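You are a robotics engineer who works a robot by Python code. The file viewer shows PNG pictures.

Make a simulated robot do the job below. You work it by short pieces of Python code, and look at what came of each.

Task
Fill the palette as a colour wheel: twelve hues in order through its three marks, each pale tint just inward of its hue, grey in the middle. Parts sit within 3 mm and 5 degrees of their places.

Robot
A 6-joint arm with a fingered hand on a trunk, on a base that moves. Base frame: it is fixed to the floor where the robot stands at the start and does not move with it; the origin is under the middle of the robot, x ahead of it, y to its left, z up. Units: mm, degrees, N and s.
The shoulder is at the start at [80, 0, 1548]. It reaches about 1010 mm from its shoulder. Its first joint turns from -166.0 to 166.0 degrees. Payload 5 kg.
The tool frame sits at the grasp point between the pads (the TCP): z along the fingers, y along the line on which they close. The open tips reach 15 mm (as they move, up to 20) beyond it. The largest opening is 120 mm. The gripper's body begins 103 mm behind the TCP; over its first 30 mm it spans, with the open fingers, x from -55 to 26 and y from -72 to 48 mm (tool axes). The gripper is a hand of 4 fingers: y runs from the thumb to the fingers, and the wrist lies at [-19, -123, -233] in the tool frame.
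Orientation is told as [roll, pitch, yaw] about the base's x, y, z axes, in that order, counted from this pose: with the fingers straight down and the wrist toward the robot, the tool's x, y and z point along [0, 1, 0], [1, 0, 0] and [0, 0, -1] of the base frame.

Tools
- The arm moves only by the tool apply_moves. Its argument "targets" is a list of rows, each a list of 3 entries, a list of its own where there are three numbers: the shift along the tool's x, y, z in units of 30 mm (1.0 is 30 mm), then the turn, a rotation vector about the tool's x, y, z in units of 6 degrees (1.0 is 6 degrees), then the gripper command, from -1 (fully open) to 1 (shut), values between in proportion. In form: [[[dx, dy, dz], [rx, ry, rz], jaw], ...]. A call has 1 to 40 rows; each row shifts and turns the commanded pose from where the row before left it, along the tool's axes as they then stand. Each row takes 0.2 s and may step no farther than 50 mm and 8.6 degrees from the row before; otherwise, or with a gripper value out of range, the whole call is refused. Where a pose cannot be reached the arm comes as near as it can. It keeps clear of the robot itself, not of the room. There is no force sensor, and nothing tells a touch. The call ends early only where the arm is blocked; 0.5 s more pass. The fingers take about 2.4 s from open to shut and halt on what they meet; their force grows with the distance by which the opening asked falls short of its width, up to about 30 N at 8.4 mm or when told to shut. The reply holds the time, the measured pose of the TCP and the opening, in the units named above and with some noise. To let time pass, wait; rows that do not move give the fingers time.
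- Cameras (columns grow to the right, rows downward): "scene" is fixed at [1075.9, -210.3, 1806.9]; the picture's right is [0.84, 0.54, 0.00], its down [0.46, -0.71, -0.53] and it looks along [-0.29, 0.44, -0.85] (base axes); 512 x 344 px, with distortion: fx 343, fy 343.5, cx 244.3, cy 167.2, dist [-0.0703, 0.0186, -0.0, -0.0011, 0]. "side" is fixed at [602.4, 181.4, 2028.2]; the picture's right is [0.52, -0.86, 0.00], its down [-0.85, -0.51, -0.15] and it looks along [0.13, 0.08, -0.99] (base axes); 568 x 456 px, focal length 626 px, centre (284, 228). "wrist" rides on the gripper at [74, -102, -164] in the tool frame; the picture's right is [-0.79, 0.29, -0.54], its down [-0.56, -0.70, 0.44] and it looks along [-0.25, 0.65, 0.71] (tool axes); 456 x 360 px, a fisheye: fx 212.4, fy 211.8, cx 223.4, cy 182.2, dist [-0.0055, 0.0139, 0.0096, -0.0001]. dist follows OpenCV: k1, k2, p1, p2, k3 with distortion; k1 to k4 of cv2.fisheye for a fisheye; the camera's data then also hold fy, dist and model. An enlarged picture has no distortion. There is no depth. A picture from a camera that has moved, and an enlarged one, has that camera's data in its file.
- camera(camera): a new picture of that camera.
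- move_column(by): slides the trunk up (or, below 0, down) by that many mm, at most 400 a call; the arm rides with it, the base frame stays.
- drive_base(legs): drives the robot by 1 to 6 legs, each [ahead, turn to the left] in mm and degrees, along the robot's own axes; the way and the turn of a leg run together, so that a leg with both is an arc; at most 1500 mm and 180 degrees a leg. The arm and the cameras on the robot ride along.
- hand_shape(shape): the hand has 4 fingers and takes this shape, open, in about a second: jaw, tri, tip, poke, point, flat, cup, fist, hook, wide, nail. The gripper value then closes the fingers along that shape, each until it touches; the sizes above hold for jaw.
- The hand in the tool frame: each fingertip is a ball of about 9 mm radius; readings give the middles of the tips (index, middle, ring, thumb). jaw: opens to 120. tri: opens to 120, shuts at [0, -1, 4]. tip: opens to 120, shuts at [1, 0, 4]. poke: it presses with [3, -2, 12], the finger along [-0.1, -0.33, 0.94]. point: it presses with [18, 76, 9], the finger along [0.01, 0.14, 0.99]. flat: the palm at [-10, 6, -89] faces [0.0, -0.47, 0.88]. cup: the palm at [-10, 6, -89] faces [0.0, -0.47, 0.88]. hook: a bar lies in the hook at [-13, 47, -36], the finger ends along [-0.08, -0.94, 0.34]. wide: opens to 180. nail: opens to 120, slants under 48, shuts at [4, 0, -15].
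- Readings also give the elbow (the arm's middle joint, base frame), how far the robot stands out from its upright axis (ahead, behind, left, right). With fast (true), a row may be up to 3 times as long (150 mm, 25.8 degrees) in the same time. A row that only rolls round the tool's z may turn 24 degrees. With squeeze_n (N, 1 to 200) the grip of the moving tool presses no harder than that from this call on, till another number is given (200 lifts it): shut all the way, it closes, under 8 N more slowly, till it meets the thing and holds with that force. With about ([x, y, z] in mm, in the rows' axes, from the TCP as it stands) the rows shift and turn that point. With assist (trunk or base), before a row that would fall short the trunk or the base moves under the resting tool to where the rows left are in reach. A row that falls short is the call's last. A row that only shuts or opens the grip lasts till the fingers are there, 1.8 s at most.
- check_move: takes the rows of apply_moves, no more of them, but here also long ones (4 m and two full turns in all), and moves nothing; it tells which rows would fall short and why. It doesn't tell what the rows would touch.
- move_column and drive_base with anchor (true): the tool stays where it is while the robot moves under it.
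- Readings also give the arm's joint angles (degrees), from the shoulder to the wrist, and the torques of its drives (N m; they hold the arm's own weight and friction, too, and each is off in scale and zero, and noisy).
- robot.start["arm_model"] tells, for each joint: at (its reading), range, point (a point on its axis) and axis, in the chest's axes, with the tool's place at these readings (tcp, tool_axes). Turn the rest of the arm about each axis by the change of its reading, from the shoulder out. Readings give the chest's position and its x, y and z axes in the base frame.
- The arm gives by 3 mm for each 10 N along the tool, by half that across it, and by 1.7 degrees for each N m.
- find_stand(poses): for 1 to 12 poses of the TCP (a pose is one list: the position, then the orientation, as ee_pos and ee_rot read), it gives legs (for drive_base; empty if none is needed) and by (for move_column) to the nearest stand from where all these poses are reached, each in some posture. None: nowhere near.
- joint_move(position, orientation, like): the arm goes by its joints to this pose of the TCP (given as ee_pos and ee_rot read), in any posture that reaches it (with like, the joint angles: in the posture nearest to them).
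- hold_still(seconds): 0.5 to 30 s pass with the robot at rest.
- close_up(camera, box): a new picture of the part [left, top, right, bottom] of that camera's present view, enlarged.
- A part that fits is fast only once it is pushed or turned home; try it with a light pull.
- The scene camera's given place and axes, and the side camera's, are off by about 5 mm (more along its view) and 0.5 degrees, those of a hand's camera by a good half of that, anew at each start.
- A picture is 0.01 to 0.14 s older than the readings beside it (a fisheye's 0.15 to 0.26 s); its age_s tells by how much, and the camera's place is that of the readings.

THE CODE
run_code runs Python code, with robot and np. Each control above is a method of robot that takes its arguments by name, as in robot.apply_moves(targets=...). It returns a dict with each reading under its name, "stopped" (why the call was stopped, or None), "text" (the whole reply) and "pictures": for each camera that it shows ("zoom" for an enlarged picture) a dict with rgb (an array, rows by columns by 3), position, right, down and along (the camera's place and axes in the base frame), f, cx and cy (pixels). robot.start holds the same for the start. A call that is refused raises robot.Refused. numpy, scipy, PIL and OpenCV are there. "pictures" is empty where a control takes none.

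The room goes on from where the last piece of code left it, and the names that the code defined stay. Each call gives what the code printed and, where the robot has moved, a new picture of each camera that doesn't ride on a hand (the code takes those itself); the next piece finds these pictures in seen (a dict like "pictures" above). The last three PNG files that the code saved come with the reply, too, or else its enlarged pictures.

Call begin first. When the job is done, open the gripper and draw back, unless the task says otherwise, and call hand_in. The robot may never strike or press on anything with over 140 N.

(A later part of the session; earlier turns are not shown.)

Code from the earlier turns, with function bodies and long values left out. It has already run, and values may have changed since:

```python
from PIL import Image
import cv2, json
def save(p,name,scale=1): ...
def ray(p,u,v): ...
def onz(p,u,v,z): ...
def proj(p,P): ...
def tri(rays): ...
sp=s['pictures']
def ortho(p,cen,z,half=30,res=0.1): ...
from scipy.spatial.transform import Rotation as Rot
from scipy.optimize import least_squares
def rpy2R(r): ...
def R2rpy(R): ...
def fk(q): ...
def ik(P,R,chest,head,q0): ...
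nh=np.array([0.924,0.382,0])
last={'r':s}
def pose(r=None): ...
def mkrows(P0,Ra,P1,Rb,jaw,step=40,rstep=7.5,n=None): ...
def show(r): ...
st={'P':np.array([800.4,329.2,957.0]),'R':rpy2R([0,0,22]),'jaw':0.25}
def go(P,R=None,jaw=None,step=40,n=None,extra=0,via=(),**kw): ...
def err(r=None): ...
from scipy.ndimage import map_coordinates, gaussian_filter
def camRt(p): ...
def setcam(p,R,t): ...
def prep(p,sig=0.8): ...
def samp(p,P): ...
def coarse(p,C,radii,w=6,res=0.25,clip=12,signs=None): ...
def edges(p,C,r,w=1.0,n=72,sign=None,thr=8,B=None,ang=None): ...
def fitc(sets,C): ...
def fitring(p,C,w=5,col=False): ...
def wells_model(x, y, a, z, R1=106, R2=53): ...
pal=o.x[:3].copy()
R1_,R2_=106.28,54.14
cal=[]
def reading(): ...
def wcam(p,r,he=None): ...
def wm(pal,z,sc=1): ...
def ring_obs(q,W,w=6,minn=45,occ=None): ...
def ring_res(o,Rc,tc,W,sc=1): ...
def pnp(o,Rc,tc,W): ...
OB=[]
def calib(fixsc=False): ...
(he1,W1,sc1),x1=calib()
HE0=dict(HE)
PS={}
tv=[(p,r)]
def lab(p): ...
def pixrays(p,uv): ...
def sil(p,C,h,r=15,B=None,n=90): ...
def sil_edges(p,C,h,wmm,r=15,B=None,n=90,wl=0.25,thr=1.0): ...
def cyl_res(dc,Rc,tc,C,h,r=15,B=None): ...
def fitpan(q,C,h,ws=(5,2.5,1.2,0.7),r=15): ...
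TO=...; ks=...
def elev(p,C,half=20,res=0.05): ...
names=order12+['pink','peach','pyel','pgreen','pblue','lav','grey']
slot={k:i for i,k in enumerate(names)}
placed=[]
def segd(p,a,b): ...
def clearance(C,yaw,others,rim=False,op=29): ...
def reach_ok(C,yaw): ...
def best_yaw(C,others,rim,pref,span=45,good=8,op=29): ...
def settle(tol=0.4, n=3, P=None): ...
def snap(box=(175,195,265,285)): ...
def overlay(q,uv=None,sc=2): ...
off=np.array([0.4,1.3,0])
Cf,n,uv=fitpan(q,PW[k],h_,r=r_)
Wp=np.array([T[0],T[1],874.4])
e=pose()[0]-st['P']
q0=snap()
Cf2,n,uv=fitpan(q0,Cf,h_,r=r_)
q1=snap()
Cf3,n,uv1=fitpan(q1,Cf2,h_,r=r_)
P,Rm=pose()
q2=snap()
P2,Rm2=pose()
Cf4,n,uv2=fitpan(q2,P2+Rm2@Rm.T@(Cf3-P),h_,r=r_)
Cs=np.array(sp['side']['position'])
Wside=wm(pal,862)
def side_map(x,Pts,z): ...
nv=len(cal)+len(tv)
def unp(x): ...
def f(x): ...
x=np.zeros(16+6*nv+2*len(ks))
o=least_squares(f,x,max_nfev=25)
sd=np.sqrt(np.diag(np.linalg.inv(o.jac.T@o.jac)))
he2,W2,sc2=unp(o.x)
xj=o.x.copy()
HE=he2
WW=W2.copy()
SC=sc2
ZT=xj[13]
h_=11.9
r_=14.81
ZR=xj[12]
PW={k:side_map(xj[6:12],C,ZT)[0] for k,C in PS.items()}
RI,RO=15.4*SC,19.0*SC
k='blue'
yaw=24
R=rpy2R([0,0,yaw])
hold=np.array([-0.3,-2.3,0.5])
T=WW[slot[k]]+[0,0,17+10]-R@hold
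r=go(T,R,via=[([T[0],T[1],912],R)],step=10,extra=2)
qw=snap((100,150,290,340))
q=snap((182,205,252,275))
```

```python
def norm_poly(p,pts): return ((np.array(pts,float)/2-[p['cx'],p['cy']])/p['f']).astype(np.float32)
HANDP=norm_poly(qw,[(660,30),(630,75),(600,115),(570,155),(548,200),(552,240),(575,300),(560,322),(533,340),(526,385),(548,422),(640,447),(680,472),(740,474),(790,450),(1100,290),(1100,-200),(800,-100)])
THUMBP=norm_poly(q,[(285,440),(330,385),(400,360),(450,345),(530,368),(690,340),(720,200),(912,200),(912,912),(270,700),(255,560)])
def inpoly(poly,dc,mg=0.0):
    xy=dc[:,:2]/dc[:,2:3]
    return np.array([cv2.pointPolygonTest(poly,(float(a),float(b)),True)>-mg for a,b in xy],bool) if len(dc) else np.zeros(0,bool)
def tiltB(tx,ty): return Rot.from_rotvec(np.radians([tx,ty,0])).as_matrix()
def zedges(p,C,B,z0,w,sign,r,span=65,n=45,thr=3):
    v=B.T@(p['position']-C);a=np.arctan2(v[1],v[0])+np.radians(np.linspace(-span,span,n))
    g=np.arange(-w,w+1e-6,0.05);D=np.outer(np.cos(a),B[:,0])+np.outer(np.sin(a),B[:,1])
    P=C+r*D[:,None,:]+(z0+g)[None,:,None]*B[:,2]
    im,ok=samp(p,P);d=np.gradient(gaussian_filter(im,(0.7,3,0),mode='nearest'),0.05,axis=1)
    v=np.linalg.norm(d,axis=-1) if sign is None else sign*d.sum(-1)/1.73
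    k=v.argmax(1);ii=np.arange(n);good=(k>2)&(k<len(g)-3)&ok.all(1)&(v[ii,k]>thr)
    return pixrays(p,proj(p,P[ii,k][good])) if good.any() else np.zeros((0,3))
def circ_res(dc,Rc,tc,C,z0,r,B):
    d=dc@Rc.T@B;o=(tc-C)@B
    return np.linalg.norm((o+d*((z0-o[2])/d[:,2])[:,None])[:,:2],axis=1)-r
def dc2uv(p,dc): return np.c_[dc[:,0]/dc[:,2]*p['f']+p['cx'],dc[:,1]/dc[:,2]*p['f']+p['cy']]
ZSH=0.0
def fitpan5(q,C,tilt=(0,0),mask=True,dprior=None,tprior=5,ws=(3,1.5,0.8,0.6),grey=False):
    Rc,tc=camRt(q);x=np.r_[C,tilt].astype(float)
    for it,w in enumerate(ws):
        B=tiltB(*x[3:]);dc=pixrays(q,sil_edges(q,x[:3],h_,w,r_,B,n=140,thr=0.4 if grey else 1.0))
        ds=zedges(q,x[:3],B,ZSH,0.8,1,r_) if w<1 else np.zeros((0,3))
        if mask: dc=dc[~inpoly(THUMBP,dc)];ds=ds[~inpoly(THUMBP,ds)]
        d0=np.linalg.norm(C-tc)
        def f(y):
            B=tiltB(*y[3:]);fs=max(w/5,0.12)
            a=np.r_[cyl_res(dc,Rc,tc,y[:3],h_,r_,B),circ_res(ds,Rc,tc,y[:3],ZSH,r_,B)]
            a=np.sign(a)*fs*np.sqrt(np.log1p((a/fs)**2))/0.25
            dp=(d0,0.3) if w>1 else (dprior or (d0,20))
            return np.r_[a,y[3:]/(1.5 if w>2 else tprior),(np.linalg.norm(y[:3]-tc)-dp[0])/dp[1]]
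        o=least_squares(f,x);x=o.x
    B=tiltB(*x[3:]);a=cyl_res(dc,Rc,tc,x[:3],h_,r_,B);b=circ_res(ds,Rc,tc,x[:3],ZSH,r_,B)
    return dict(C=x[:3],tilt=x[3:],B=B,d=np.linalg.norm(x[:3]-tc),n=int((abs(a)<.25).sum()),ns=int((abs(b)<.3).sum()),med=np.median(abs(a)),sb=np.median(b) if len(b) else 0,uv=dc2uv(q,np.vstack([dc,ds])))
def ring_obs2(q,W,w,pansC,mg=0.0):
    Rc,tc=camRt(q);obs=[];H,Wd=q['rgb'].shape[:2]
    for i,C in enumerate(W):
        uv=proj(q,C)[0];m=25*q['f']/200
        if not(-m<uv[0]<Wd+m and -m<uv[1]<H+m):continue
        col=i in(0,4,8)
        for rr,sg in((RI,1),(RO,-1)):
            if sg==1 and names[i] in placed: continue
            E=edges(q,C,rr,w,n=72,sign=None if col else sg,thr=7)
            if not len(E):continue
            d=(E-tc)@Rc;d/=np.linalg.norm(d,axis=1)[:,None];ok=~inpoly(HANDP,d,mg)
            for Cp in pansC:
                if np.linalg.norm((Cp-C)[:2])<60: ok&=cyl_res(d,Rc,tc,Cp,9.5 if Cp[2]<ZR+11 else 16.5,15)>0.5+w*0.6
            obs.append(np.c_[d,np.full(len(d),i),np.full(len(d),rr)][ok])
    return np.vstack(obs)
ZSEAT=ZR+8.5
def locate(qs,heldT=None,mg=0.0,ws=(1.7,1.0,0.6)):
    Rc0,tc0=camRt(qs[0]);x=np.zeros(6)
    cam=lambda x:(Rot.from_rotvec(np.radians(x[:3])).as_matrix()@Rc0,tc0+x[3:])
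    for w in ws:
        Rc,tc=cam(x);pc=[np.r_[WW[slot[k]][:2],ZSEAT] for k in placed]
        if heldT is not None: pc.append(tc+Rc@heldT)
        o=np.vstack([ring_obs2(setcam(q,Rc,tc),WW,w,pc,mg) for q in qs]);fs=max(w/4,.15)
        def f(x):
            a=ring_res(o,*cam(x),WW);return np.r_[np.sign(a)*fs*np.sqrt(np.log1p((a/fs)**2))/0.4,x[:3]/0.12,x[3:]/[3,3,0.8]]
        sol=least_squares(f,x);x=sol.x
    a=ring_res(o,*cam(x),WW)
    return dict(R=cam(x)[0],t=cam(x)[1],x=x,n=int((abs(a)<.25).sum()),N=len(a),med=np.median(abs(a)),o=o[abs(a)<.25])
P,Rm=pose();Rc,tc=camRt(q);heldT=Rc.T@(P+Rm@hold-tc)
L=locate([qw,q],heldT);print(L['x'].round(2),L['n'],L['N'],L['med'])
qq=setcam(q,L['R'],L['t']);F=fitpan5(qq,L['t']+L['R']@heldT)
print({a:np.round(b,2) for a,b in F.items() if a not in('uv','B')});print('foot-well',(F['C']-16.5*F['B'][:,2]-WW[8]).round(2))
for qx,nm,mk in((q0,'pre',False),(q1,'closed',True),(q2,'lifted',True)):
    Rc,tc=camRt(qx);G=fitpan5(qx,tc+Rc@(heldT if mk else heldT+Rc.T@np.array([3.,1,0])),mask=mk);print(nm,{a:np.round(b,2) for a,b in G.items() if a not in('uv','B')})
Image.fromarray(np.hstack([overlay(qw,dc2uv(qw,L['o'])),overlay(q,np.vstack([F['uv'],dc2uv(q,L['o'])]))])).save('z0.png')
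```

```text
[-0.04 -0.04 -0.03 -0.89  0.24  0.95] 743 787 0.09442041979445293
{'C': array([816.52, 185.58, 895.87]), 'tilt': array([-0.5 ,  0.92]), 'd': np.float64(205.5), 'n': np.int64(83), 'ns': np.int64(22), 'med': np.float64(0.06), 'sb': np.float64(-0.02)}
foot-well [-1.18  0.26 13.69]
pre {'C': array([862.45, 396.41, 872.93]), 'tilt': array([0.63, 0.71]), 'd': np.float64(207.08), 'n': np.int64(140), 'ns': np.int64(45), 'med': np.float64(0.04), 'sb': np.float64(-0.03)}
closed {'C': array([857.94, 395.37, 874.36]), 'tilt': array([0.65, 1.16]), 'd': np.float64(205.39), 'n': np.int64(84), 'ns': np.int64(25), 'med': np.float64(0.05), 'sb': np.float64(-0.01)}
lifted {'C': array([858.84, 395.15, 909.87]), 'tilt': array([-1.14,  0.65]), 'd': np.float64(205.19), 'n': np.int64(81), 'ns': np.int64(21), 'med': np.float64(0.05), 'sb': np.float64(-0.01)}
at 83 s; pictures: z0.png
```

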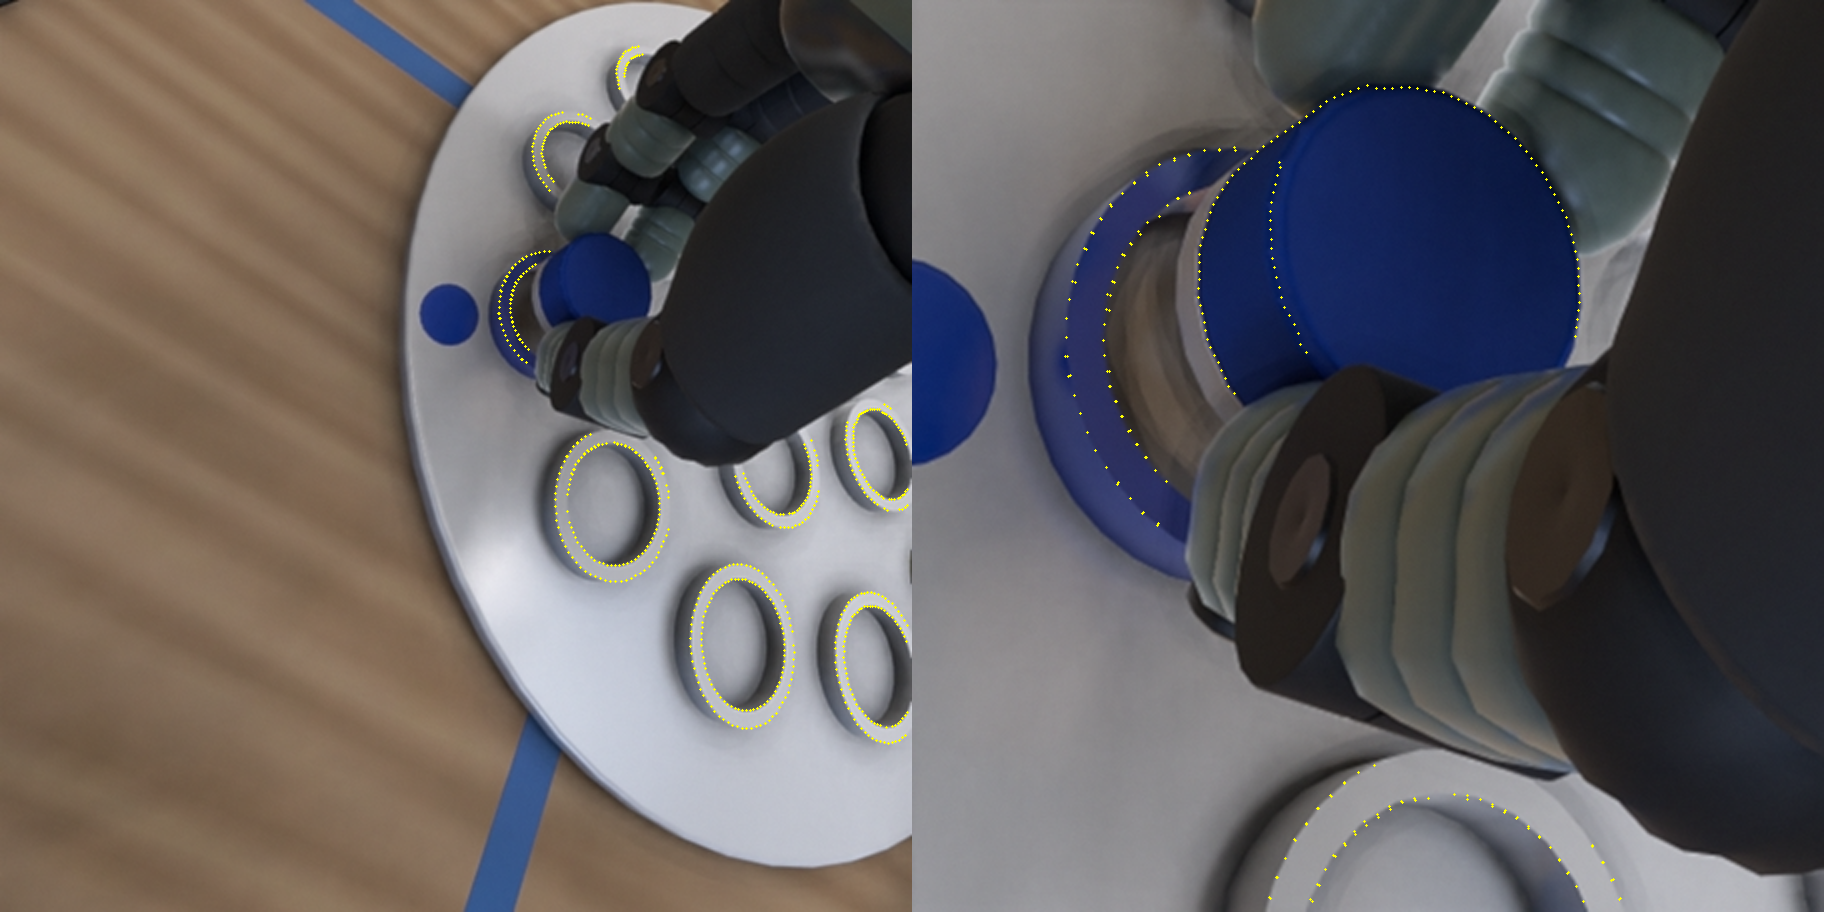

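```python
HP=16.5
H={'T':L['R'].T@(F['C']-L['t'])}
def measure(k,wide=True):
    qs=[snap((110,140,300,330))] if wide else []
    q=snap((182,205,252,275));qs.append(q)
    L=locate(qs,H['T']);qq=setcam(q,L['R'],L['t'])
    F=fitpan5(qq,L['t']+L['R']@H['T'],grey=k=='grey',ws=(2,1.2,0.8,0.6));H['T']=L['R'].T@(F['C']-L['t'])
    e=F['C']-HP*F['B'][:,2]-WW[slot[k]]
    print(f"  {k}: foot-well {e.round(2)} tilt {F['tilt'].round(1)} d {F['d']:.2f} n {F['n']}/{F['ns']} T {H['T'].round(2)} cam {L['x'].round(2)} rings {L['n']}/{L['N']}")
    H.update(q=qq,F=F,L=L,qs=qs);return e
e=F['C']-HP*F['B'][:,2]-WW[8]
go(st['P']-e+[0,0,3],step=5,extra=1);print(err());e=measure('blue');ims=[overlay(H['q'],H['F']['uv'],1.3)]
go(st['P']-e+[0,0,1.5],step=5,extra=1);print(err());e=measure('blue');ims+=[overlay(H['q'],H['F']['uv'],1.3)]
Image.fromarray(np.hstack(ims)).save('z0.png')
```

```text
(array([-0.2, -0. ,  2.4]), array([ 0.06,  0.36, -0.2 ]))
  blue: foot-well [-0.74  0.51  5.88] tilt [0.2 0.8] d 205.25 n 83/26 T [ -1.57  42.58 200.78] cam [-0.03  0.03  0.14 -0.6   0.08  2.78] rings 757/791
(array([-0.6, -0. ,  3.6]), array([ 0.06,  0.36, -0.1 ]))
  blue: foot-well [0.08 0.07 0.42] tilt [-1.2  0.3] d 204.48 n 88/25 T [ -1.86  42.24 200.06] cam [ 0.03  0.01  0.05  0.28  0.15 -0.  ] rings 707/732
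at 85 s; pictures: scene, side, z0.png
```

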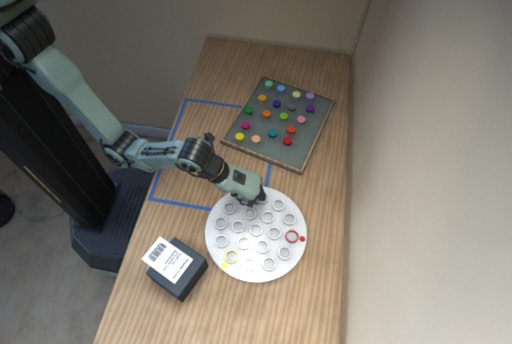

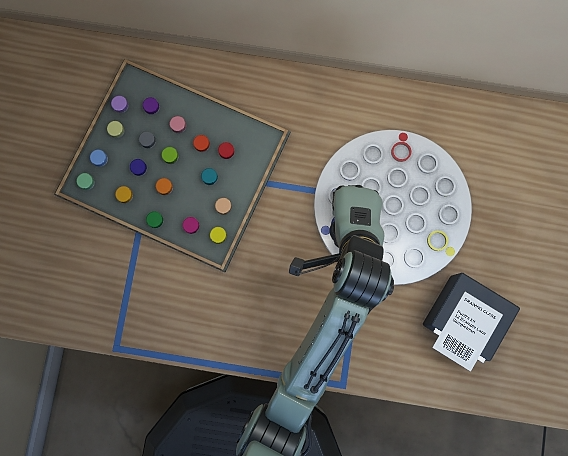

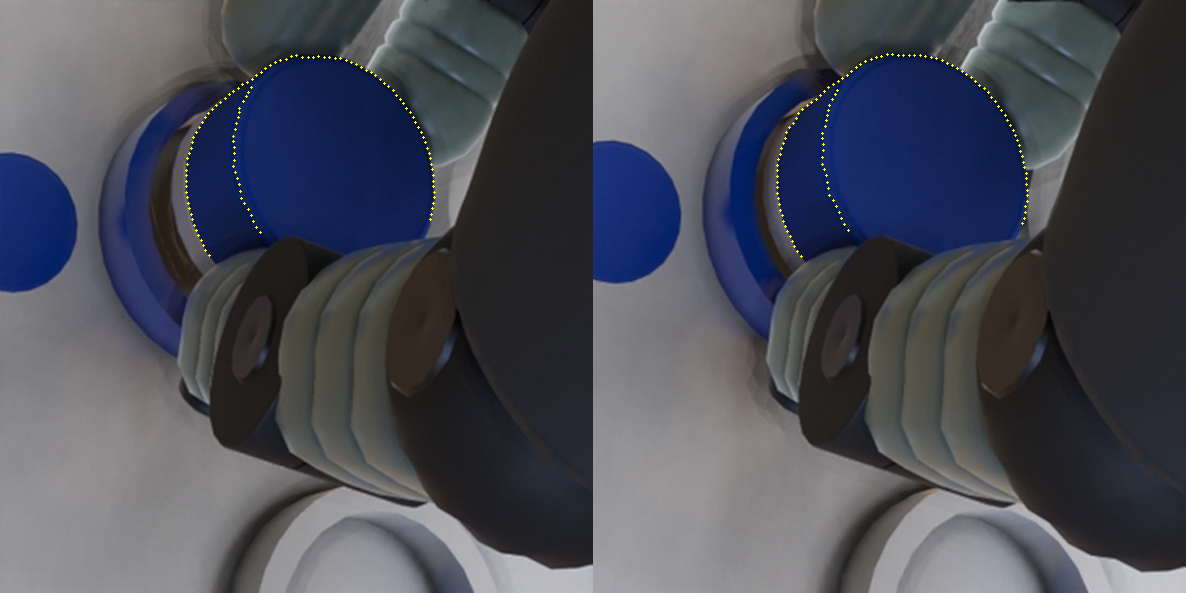

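```python
def wait(t=0.5):
    r=robot.hold_still(seconds=t);last['r']=r;return r
r=wait();print(err(),r['fingertips'],r['joint torques']);e=measure('blue');ims=[overlay(H['q'],None,1.3)]
go(st['P']+[0,0,-2],extra=1);r=wait();print(err(),r['fingertips'],r['joint torques']);e=measure('blue');ims+=[overlay(H['q'],None,1.3)]
z=robot.close_up(camera='scene',box=[220,175,280,225])['pictures']['zoom'];save(z,'z1.png',2)
Image.fromarray(np.hstack(ims)).save('z0.png')
```

```text
(array([-0.8, -0. ,  3.5]), array([ 0.06,  0.36, -0.1 ])) [[11.9, 16.0, 5.3], [-11.6, 17.5, 3.8], [-33.1, -5.5, -77.9], [0.3, -23.9, 4.1]] [-0.29, 19.06, -1.75, 7.95, 0.47, 1.24, -0.25]
  blue: foot-well [-0.07  0.04  0.15] tilt [-1.6 -0.2] d 204.45 n 88/25 T [ -1.83  42.2  200.04] cam [-0.01 -0.04  0.01  0.06  0.4  -0.35] rings 679/700
(array([-1.1, -0.4,  3.4]), array([ 0.1 ,  0.26, -0.  ])) [[11.9, 16.0, 5.3], [-11.2, 15.5, 3.6], [-33.1, -5.5, -77.9], [0.3, -23.9, 4.1]] [0.08, 18.55, -0.61, 6.56, 0.25, 1.18, -0.29]
  blue: foot-well [-0.25  0.4  -1.23] tilt [-1.6  0.5] d 204.63 n 86/24 T [ -1.87  42.29 200.21] cam [-0.03 -0.04 -0.05  0.35  1.39  0.56] rings 661/682
at 87 s; pictures: scene, side, z1.png, z0.png
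```

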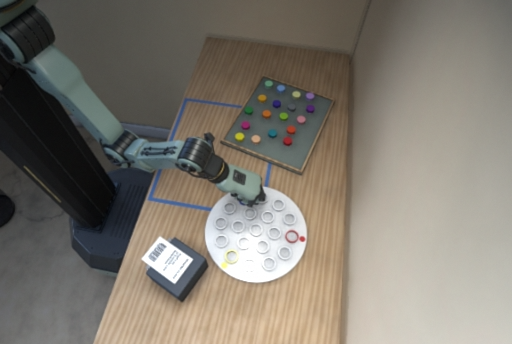

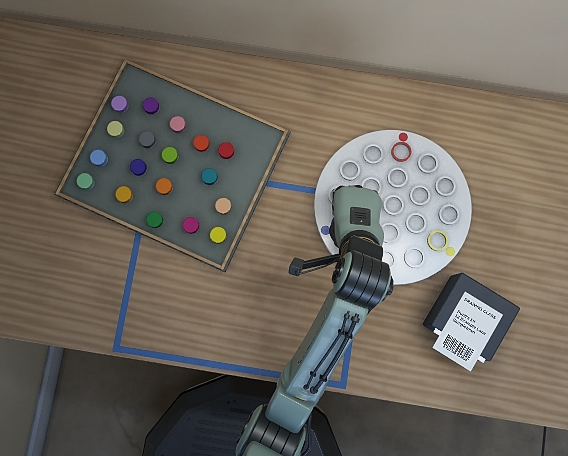

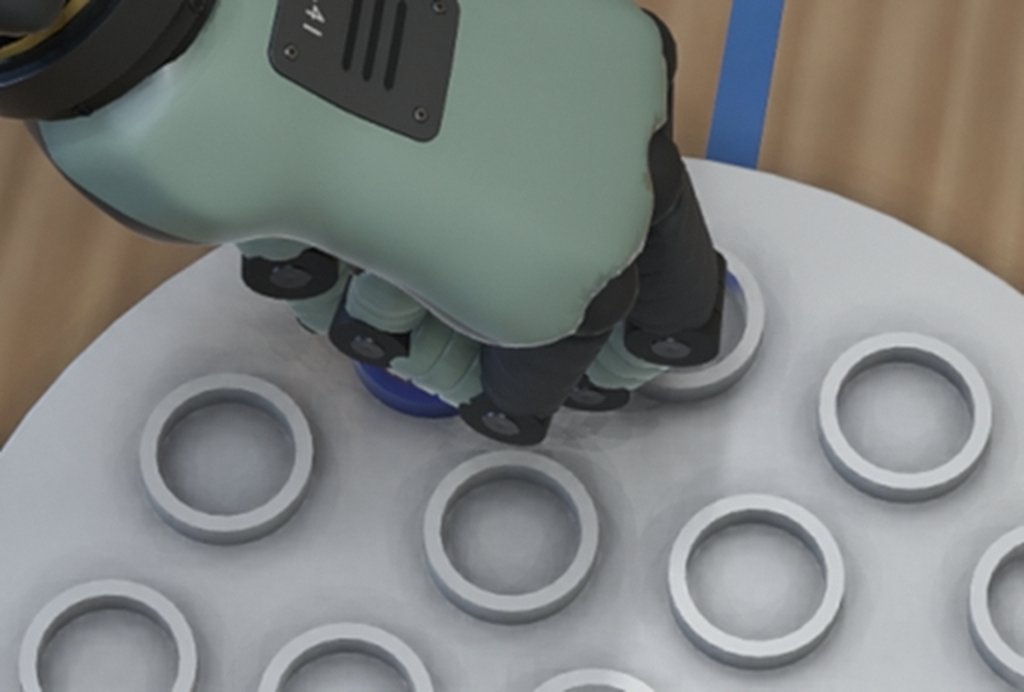

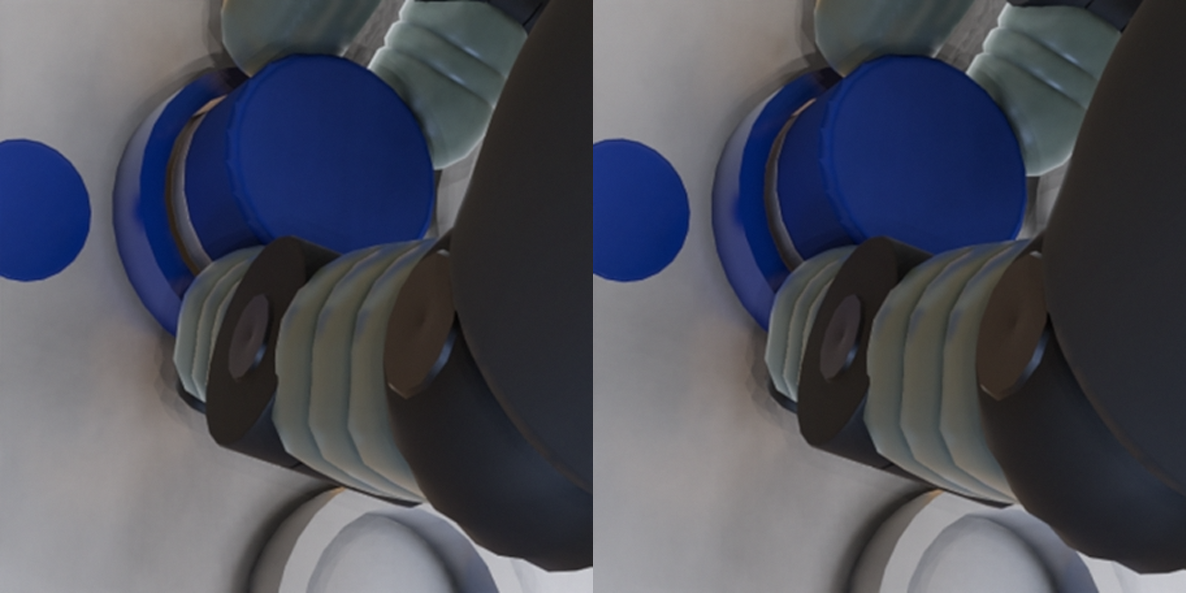

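```python
go(st['P']+[0.1,-0.2,-3.5],step=2,extra=1);r=wait();print(err(),r['fingertips'],r['joint torques']);e=measure('blue');ims=[overlay(H['q'],None,1.3)]
Image.fromarray(np.hstack(ims)).save('z0.png')
```

```text
(array([-1.1, -0.2,  6.3]), array([ 0.21, -0.23,  0.1 ])) [[11.9, 16.0, 5.3], [-11.2, 15.5, 3.6], [-33.1, -5.5, -77.9], [0.3, -23.9, 4.1]] [1.72, 15.44, -1.42, 5.27, -0.47, 0.34, -0.33]
  blue: foot-well [-0.29  0.32 -1.69] tilt [-1.7 -0.1] d 204.37 n 87/25 T [ -1.99  42.37 199.92] cam [-0.02 -0.02 -0.03  0.41  1.29  0.66] rings 663/689
at 88 s; pictures: scene, side, z0.png
```

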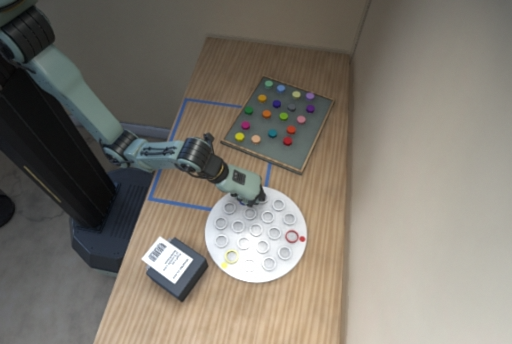

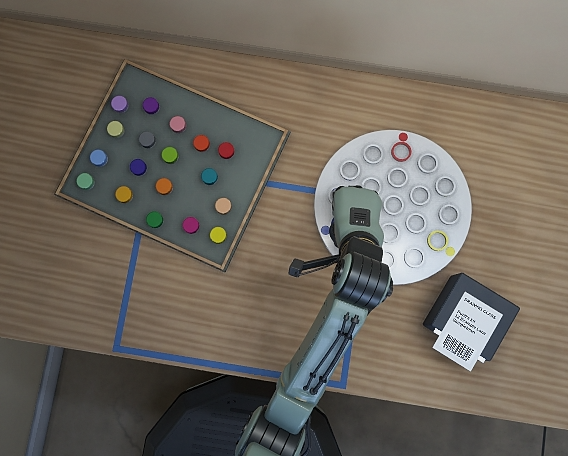

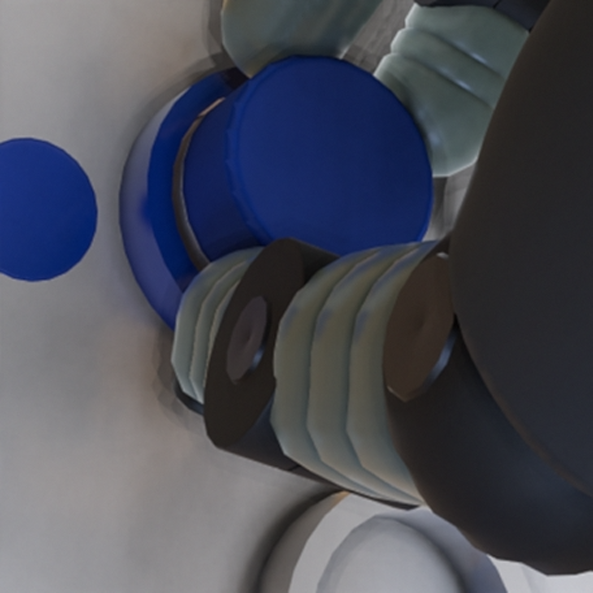

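```python
go(st['P']+[0,0,3.0],step=2,extra=0);print(err())
r=go(st['P'],jaw=0.38,extra=2);r=wait();print(err(),r['opening'],r['fingertips'])
qa=snap((182,205,252,275))
r=go(st['P']+[0,0,30],step=10,extra=1);r=wait()
def check_seat(k,box=None):
    wf=snap((110,140,300,330));P=np.r_[WW[slot[k]][:2],ZSEAT]
    full=dict(wf);full.update(f=212.4,fy=211.8,cx=223.4,cy=182.2,dist=np.array([-0.0055,0.0139,0.0096,-0.0001]),model='fisheye')
    u=proj(full,P-[0,0,4])[0];q=snap((int(u[0]-33),int(u[1]-33),int(u[0]+33),int(u[1]+33)))
    L=locate([wf,q],None,mg=0.03);qq=setcam(q,L['R'],L['t'])
    F=fitpan5(qq,P,mask=True,grey=k=='grey')
    print(f"  seat {k}: shoulder-well {(F['C']-WW[slot[k]]).round(2)} tilt {F['tilt'].round(1)} n {F['n']}/{F['ns']} cam {L['x'].round(2)} rings {L['n']}/{L['N']}")
    return qq,F
placed.append('blue');qq,F=check_seat('blue')
Image.fromarray(np.hstack([overlay(qa,None,1.5),overlay(qq,F['uv'],1.5)])).save('z0.png')
```

```text
(array([-1.5, -0.6,  3.4]), array([ 0.04, -0.09, -0.  ]))
(array([-1. , -0.2,  2.7]), array([ 0.14,  0.17, -0.  ])) 38.5 [[11.1, 27.3, 5.1], [-11.8, 27.6, 4.4], [-32.8, -7.4, -64.8], [0.2, -28.8, 2.3]]
  seat blue: shoulder-well [-1.13  0.62  6.  ] tilt [-12.5 -24.7] n 67/0 cam [-0.04 -0.04 -0.02  1.21  0.14  0.75] rings 781/806
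at 92 s; pictures: scene, side, z0.png
```

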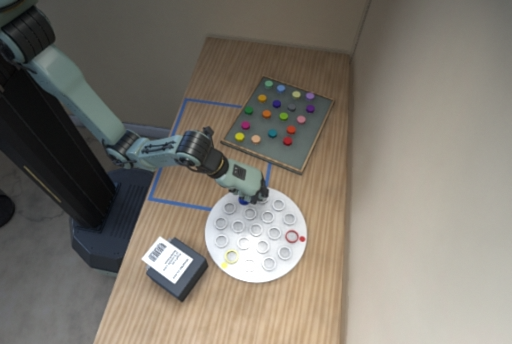

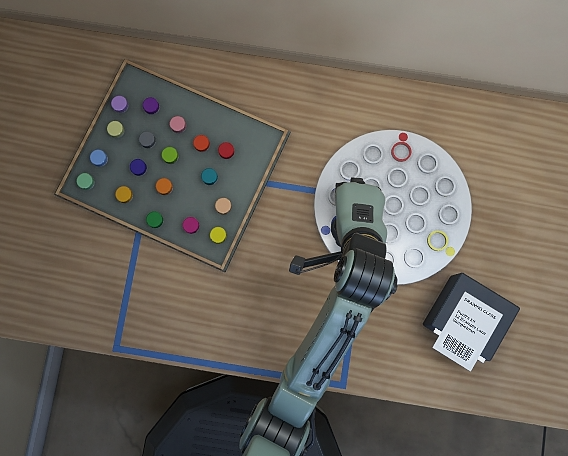

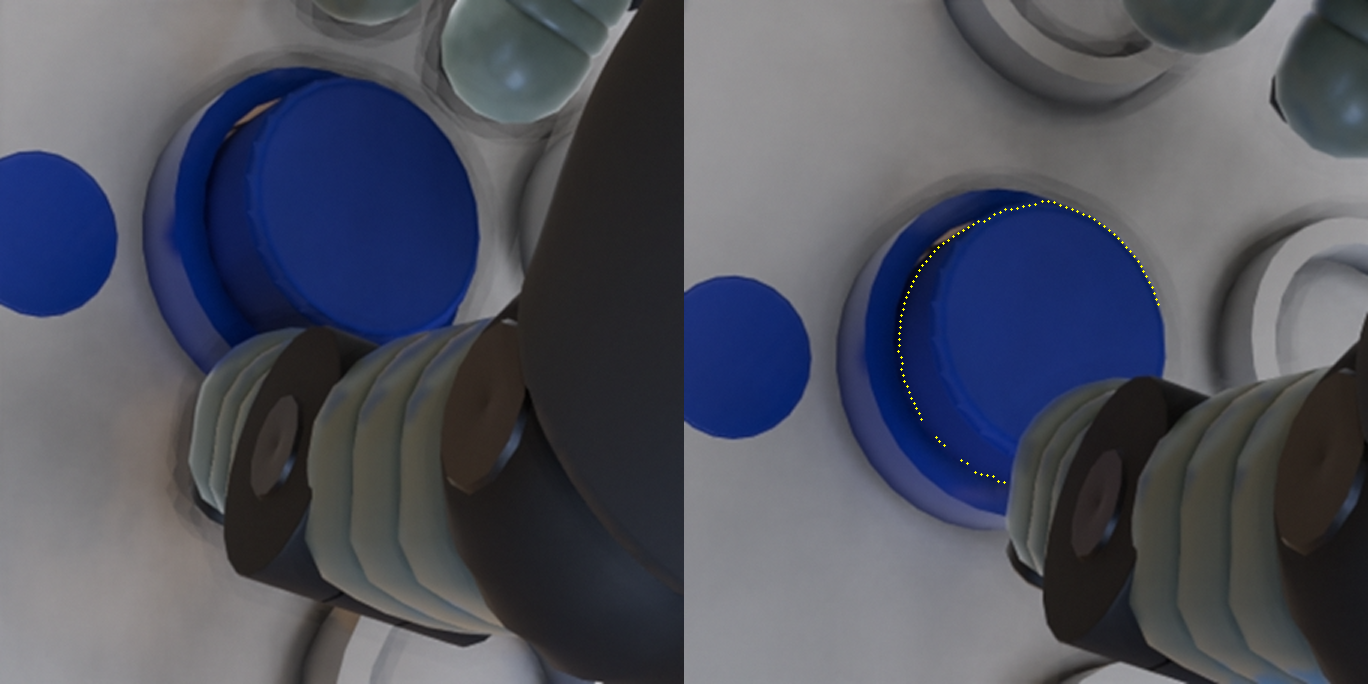

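```python
def fit_top(q,Wc,mask=True,grey=False,z0=None):
    Rc,tc=camRt(q);v=tc-Wc;a0=np.arctan2(v[1],v[0]);far=a0+np.pi+np.radians(np.linspace(-80,80,60))
    best=None
    for z in np.arange(6.5,19,0.5):
        C=Wc+[0,0,z];E=edges(q,C,r_,0.6,ang=far,thr=10);dc=pixrays(q,proj(q,E)) if len(E) else np.zeros((0,3))
        if mask: dc=dc[~inpoly(THUMBP,dc)]
        ds=zedges(q,C,np.eye(3),0,0.8,1,r_,thr=4)
        sc=len(dc)+len(ds)
        if best is None or sc>best[0]:best=(sc,z)
    x=np.r_[Wc+[0,0,best[1]],0,0]
    for w in(0.9,0.6,0.6):
        B=tiltB(*x[3:]);E=edges(q,x[:3],r_,w,ang=far,thr=6,B=B);dc=pixrays(q,proj(q,E)) if len(E) else np.zeros((0,3))
        ds=zedges(q,x[:3],B,0,w*1.3,1,r_);d=np.vstack([dc,ds])
        if mask: d=d[~inpoly(THUMBP,d)]
        def f(y):
            a=circ_res(d,Rc,tc,y[:3],0,r_,tiltB(*y[3:]));return np.r_[np.sign(a)*.12*np.sqrt(np.log1p((a/.12)**2))/.25,(y[:2]-Wc[:2])/0.35,y[3:]/4]
        x=least_squares(f,x).x
    a=circ_res(d,Rc,tc,x[:3],0,r_,tiltB(*x[3:]))
    return dict(C=x[:3],tilt=x[3:],n=int((abs(a)<.25).sum()),uv=dc2uv(q,d))
G=fit_top(qq,WW[8]);print((G['C']-WW[8]).round(2),G['tilt'].round(1),G['n'])
# depth of an empty well: outer wall foot on the near side, inner wall foot on the far side
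wf=snap((110,140,300,330));full=dict(wf);full.update(f=212.4,fy=211.8,cx=223.4,cy=182.2,dist=np.array([-0.0055,0.0139,0.0096,-0.0001]),model='fisheye')
u=proj(full,WW[7])[0];q=snap((int(u[0]-33),int(u[1]-33),int(u[0]+33),int(u[1]+33)));L=locate([wf,q],None,mg=0.03);q=setcam(q,L['R'],L['t'])
v=L['t']-WW[7];a0=np.arctan2(v[1],v[0]);zz=np.arange(1,-12,-0.05)
for a_,rr in((a0+np.pi,RI),(a0,RO)):
    a=a_+np.radians(np.linspace(-25,25,30));P=WW[7]+rr*np.c_[np.cos(a),np.sin(a),0*a][None]+zz[:,None,None]*np.array([0,0,1.])
    pr=samp(q,P)[0].mean((1,2));print([(round(z,1),int(v)) for z,v in zip(zz[::10],pr[::10])])
Image.fromarray(np.hstack([overlay(qq,G['uv'],1.5),overlay(q,None,1.5)])).save('z0.png')
```

```text
[-0.02 -0.19  8.66] [0.4 0.5] 67
[(np.float64(1.0), 191), (np.float64(0.5), 182), (np.float64(-0.0), 146), (np.float64(-0.5), 113), (np.float64(-1.0), 105), (np.float64(-1.5), 103), (np.float64(-2.0), 100), (np.float64(-2.5), 98), (np.float64(-3.0), 96), (np.float64(-3.5), 92), (np.float64(-4.0), 88), (np.float64(-4.5), 84), (np.float64(-5.0), 78), (np.float64(-5.5), 72), (np.float64(-6.0), 65), (np.float64(-6.5), 59), (np.float64(-7.0), 53), (np.float64(-7.5), 47), (np.float64(-8.0), 44), (np.float64(-8.5), 47), (np.float64(-9.0), 56), (np.float64(-9.5), 68), (np.float64(-10.0), 82), (np.float64(-10.5), 95), (np.float64(-11.0), 107), (np.float64(-11.5), 117)]
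[(np.float64(1.0), 177), (np.float64(0.5), 173), (np.float64(-0.0), 154), (np.float64(-0.5), 131), (np.float64(-1.0), 122), (np.float64(-1.5), 121), (np.float64(-2.0), 120), (np.float64(-2.5), 118), (np.float64(-3.0), 116), (np.float64(-3.5), 114), (np.float64(-4.0), 111), (np.float64(-4.5), 107), (np.float64(-5.0), 103), (np.float64(-5.5), 97), (np.float64(-6.0), 91), (np.float64(-6.5), 85), (np.float64(-7.0), 79), (np.float64(-7.5), 73), (np.float64(-8.0), 68), (np.float64(-8.5), 66), (np.float64(-9.0), 68), (np.float64(-9.5), 72), (np.float64(-10.0), 78), (np.float64(-10.5), 86), (np.float64(-11.0), 97), (np.float64(-11.5), 113)]
at 92 s; pictures: z0.png
```

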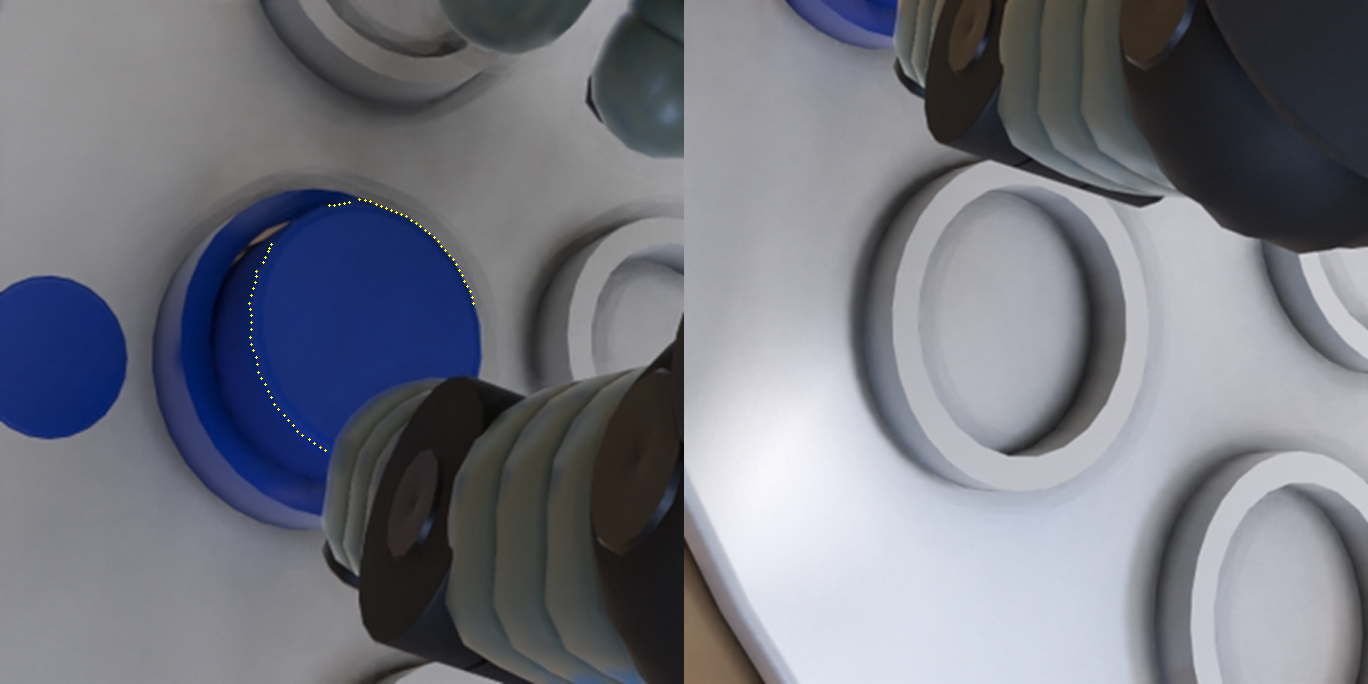

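```python
print('held pan in tool',HE['t']+HE['R']@H['T'])
ZSEAT=ZR+8.7;HP=16.7
def reach_ok(C,yaw):
    ch=np.array([167.9,57.7,1301.5]);ok=True
    for z in(872,914):
        q,e,pts=ik([C[0],C[1],z],rpy2R([0,0,yaw]),ch,22.2,[0,45,0,70,0,-85,0])
        ok&=e<0.5 and q[3]>20 and q[5]>-112 and (pts[3][2]>930 or pts[3]@nh<445)
    return ok
def pan_in_tool(q,F):
    Rc,tc=camRt(q);return HE['t']+HE['R']@(Rc.T@(F['C']-tc))
GRIP=np.array([0.0,-1.0,1.3])
def pick(k,close=True):
    left=[j for j in names if j not in placed and j!=k]
    yaw,cl=best_yaw(PW[k],[PW[j] for j in left],True,30,span=45,good=6);R=rpy2R([0,0,yaw]);print(k,'pick yaw',yaw,'clear',cl)
    T=PW[k]-R@GRIP;e=pose()[0]-st['P'];e[:2]=0;e[2]=np.clip(e[2],0,2.5)
    via=[(np.r_[st['P'][:2],max(st['P'][2],910)],None)] if st['P'][2]<905 else []
    go(T+[0,0,19]-e,R,jaw=0.3,via=via+[([T[0],T[1],910],R)],step=10,extra=1);wait()
    q=snap((170,205,246,281));F=fitpan5(q,PW[k],mask=True,grey=k=='grey',tprior=0.7,dprior=(np.linalg.norm(PW[k]-q['position']),0.8))
    pt=pan_in_tool(q,F);print('  hover: pan-map',(F['C']-PW[k]).round(1),'in tool',pt.round(1),'n',F['n'],F['ns']);H['hover']=(q,F)
    if F['n']<55 or np.linalg.norm(F['C']-PW[k])>4: raise RuntimeError('pan not where expected')
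    go(st['P']+R@(pt-GRIP),step=7,extra=1)
    for it in range(3):
        wait();q=snap((182,205,252,275));F=fitpan5(q,PW[k],mask=False,grey=k=='grey',tprior=0.7,dprior=(np.linalg.norm(PW[k]-q['position']),0.8))
        pt=pan_in_tool(q,F);print('  down: in tool',pt.round(1),'n',F['n'],F['ns'],'err',err()[0]);H['down']=(q,F)
        if F['n']<55: raise RuntimeError('bad fit')
        d=pt-GRIP
        if abs(d[2])<0.7 and np.hypot(*d[:2])<1.5: break
        go(st['P']+R@d,extra=0)
    if close: grab(k)
def grab(k):
    r=go(st['P'],jaw=1,extra=2,squeeze_n=8)
    r=go(np.r_[st['P'][:2],910],step=12,extra=1);r=wait()
    q=snap((182,205,252,275));P,Rm=pose();F=fitpan5(q,P+Rm@np.array([-0.7,-2.5,1.3]),grey=k=='grey');Rc,tc=camRt(q);H['T']=Rc.T@(F['C']-tc);H['held']=(q,F)
    print('  held: opening',r['opening'],'in tool',pan_in_tool(q,F).round(1),'tilt',F['tilt'].round(1),'n',F['n'],F['ns'])
    if F['n']<45 or r['opening']<12: raise RuntimeError('bad grasp')
def sheet(keys,name='z0.png',sc=1.0):
    Image.fromarray(np.hstack([overlay(H[a][0],H[a][1]['uv'] if H[a][1] else None,sc) for a in keys if a in H])).save(name)
try: pick('grey')
finally: sheet(['hover','down','held'],sc=1.4)
```

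```text
held pan in tool [ 1.13480432 -3.46712667 -0.8864718 ]
grey pick yaw 48.0 clear 7.3
  hover: pan-map [-0.7  1.1  0.7] in tool [-0.4 -0.7 20.2] n 68 27
  down: in tool [ 0.6 -0.7  1.9] n 119 45 err [-0.5 -0.1  2.4]
  held: opening 22.4 in tool [ 1.1 -0.9  0.9] tilt [1.5 4.6] n 72 26
at 101 s; pictures: scene, side, z0.png
```

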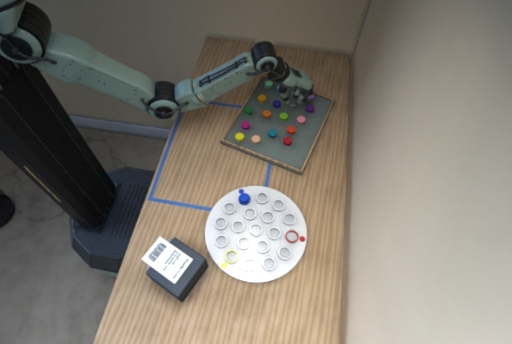

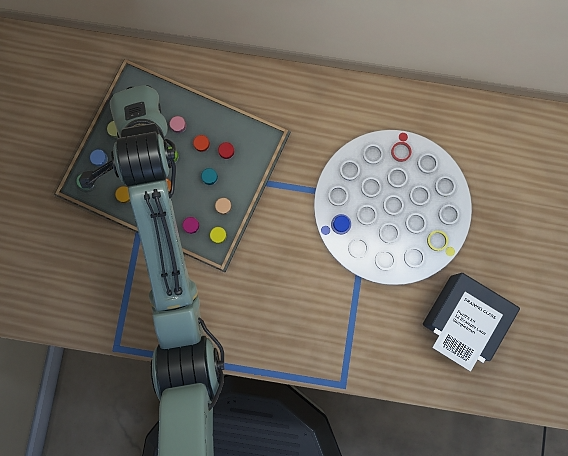

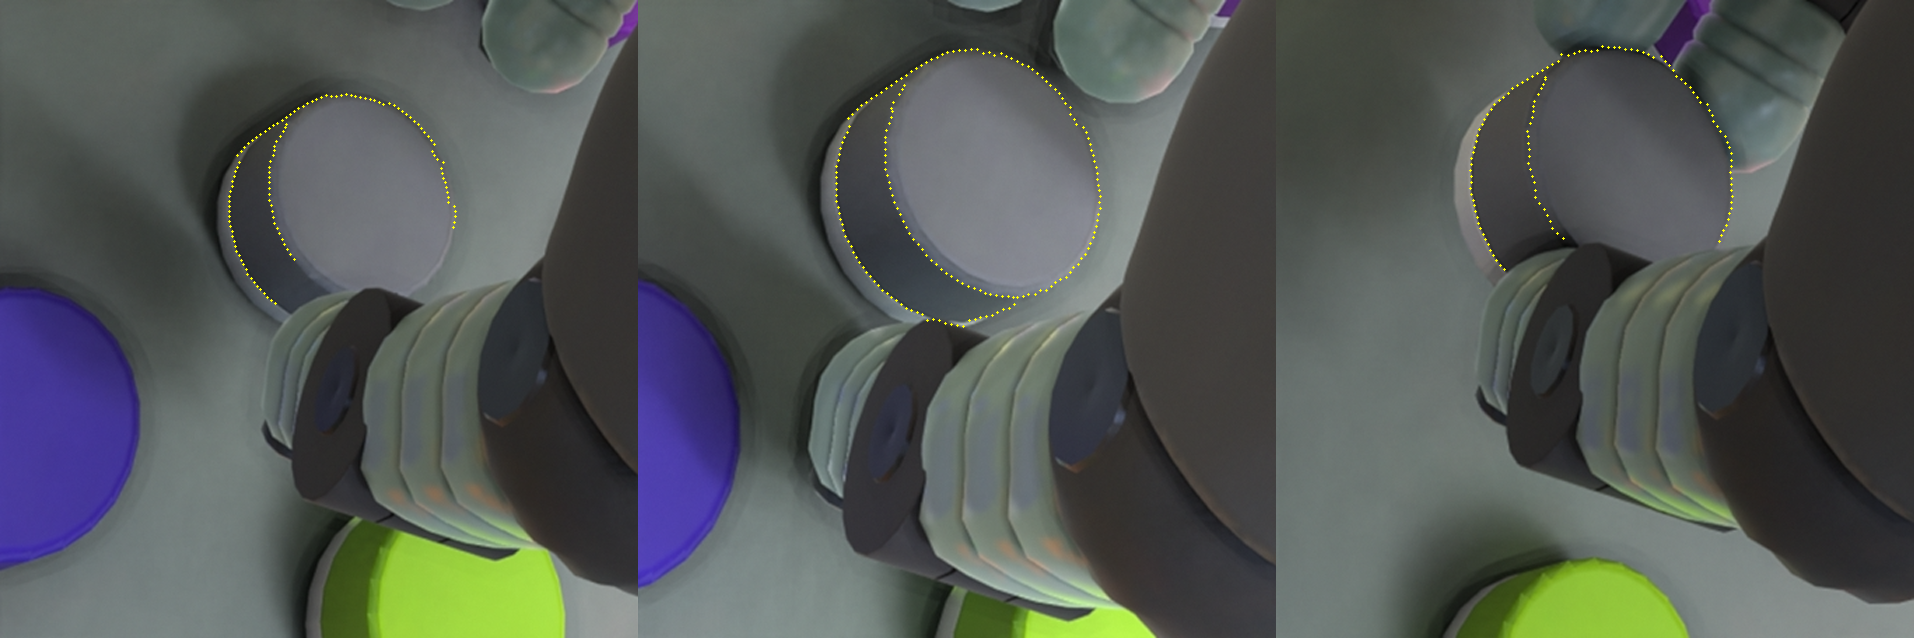

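```python
def guard():
    L=H['L']
    if L['n']<120 or L['n']<0.72*L['N'] or abs(L['x'][3:]).max()>3.5: raise RuntimeError('palette not where expected')
    if H['F']['n']<45: raise RuntimeError('bad pan fit')
def approach(k):
    Wc=WW[slot[k]];yaw,cl=best_yaw(Wc,[WW[slot[j]] for j in placed],False,15,span=45,good=4,op=27.5);R=rpy2R([0,0,yaw]);print(k,'place yaw',yaw,'clear',cl)
    pt=HE['t']+HE['R']@H['T'];T=Wc+[0,0,HP+12]-R@pt;ez=np.array([0,0,2.0])
    go(T-ez,R,via=[([T[0],T[1],912],R)],step=8,extra=1);wait()
    e=measure(k);guard();H['a']=(H['q'],H['F']);return e
def centre(k,e):
    for it in range(6):
        t=H['F']['tilt'];R=st['R'];d=-e+[0,0,1.8]
        if it>0 and np.hypot(*e[:2])<0.42 and e[2]<3.2 and np.hypot(*t)<2.5: break
        if np.hypot(*t)>2.0 and it<3:
            Q=tiltB(*t).T;pt=HE['t']+HE['R']@H['T'];foot=R@pt-HP*H['F']['B'][:,2]
            d=d+foot-Q@foot+[0,0,1.0];R=Q@R
        go(st['P']+d,R,step=5,extra=0);wait();e=measure(k);guard()
    H['b']=(H['q'],H['F']);return e
try:
    e=approach('grey');e=centre('grey',e)
finally: sheet(['a','b'],sc=1.6)
```

```text
grey place yaw 15.0 clear 65.4
  grey: foot-well [-0.37  0.97 12.7 ] tilt [2.8 2.5] d 206.46 n 82/28 T [ -2.05  41.18 202.31] cam [-0.06 -0.07  0.08  0.63 -0.47 -0.5 ] rings 1801/1858
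  grey: foot-well [-0.3   0.44  3.06] tilt [ 0.5 -0.8] d 206.81 n 76/29 T [ -1.96  41.65 202.56] cam [-0.06  0.05 -0.17  1.07  1.39 -0.05] rings 1664/1737
  grey: foot-well [ 0.33 -0.54  1.77] tilt [ 0.6 -0.9] d 206.76 n 75/28 T [ -1.96  41.67 202.51] cam [ 0.08  0.01  0.02 -0.14 -0.52  0.57] rings 1665/1737
  grey: foot-well [-0.28  0.33  1.71] tilt [ 0.5 -0.7] d 206.60 n 73/29 T [ -1.95  41.62 202.35] cam [ 0.07  0.02  0.02  1.59 -0.46  0.58] rings 1647/1717
  grey: foot-well [-0.19  0.33  1.73] tilt [ 0.6 -0.8] d 206.62 n 74/28 T [ -1.94  41.65 202.37] cam [ 0.07  0.01  0.02  1.62 -0.46  0.61] rings 1658/1719
at 109 s; pictures: scene, side, z0.png
```

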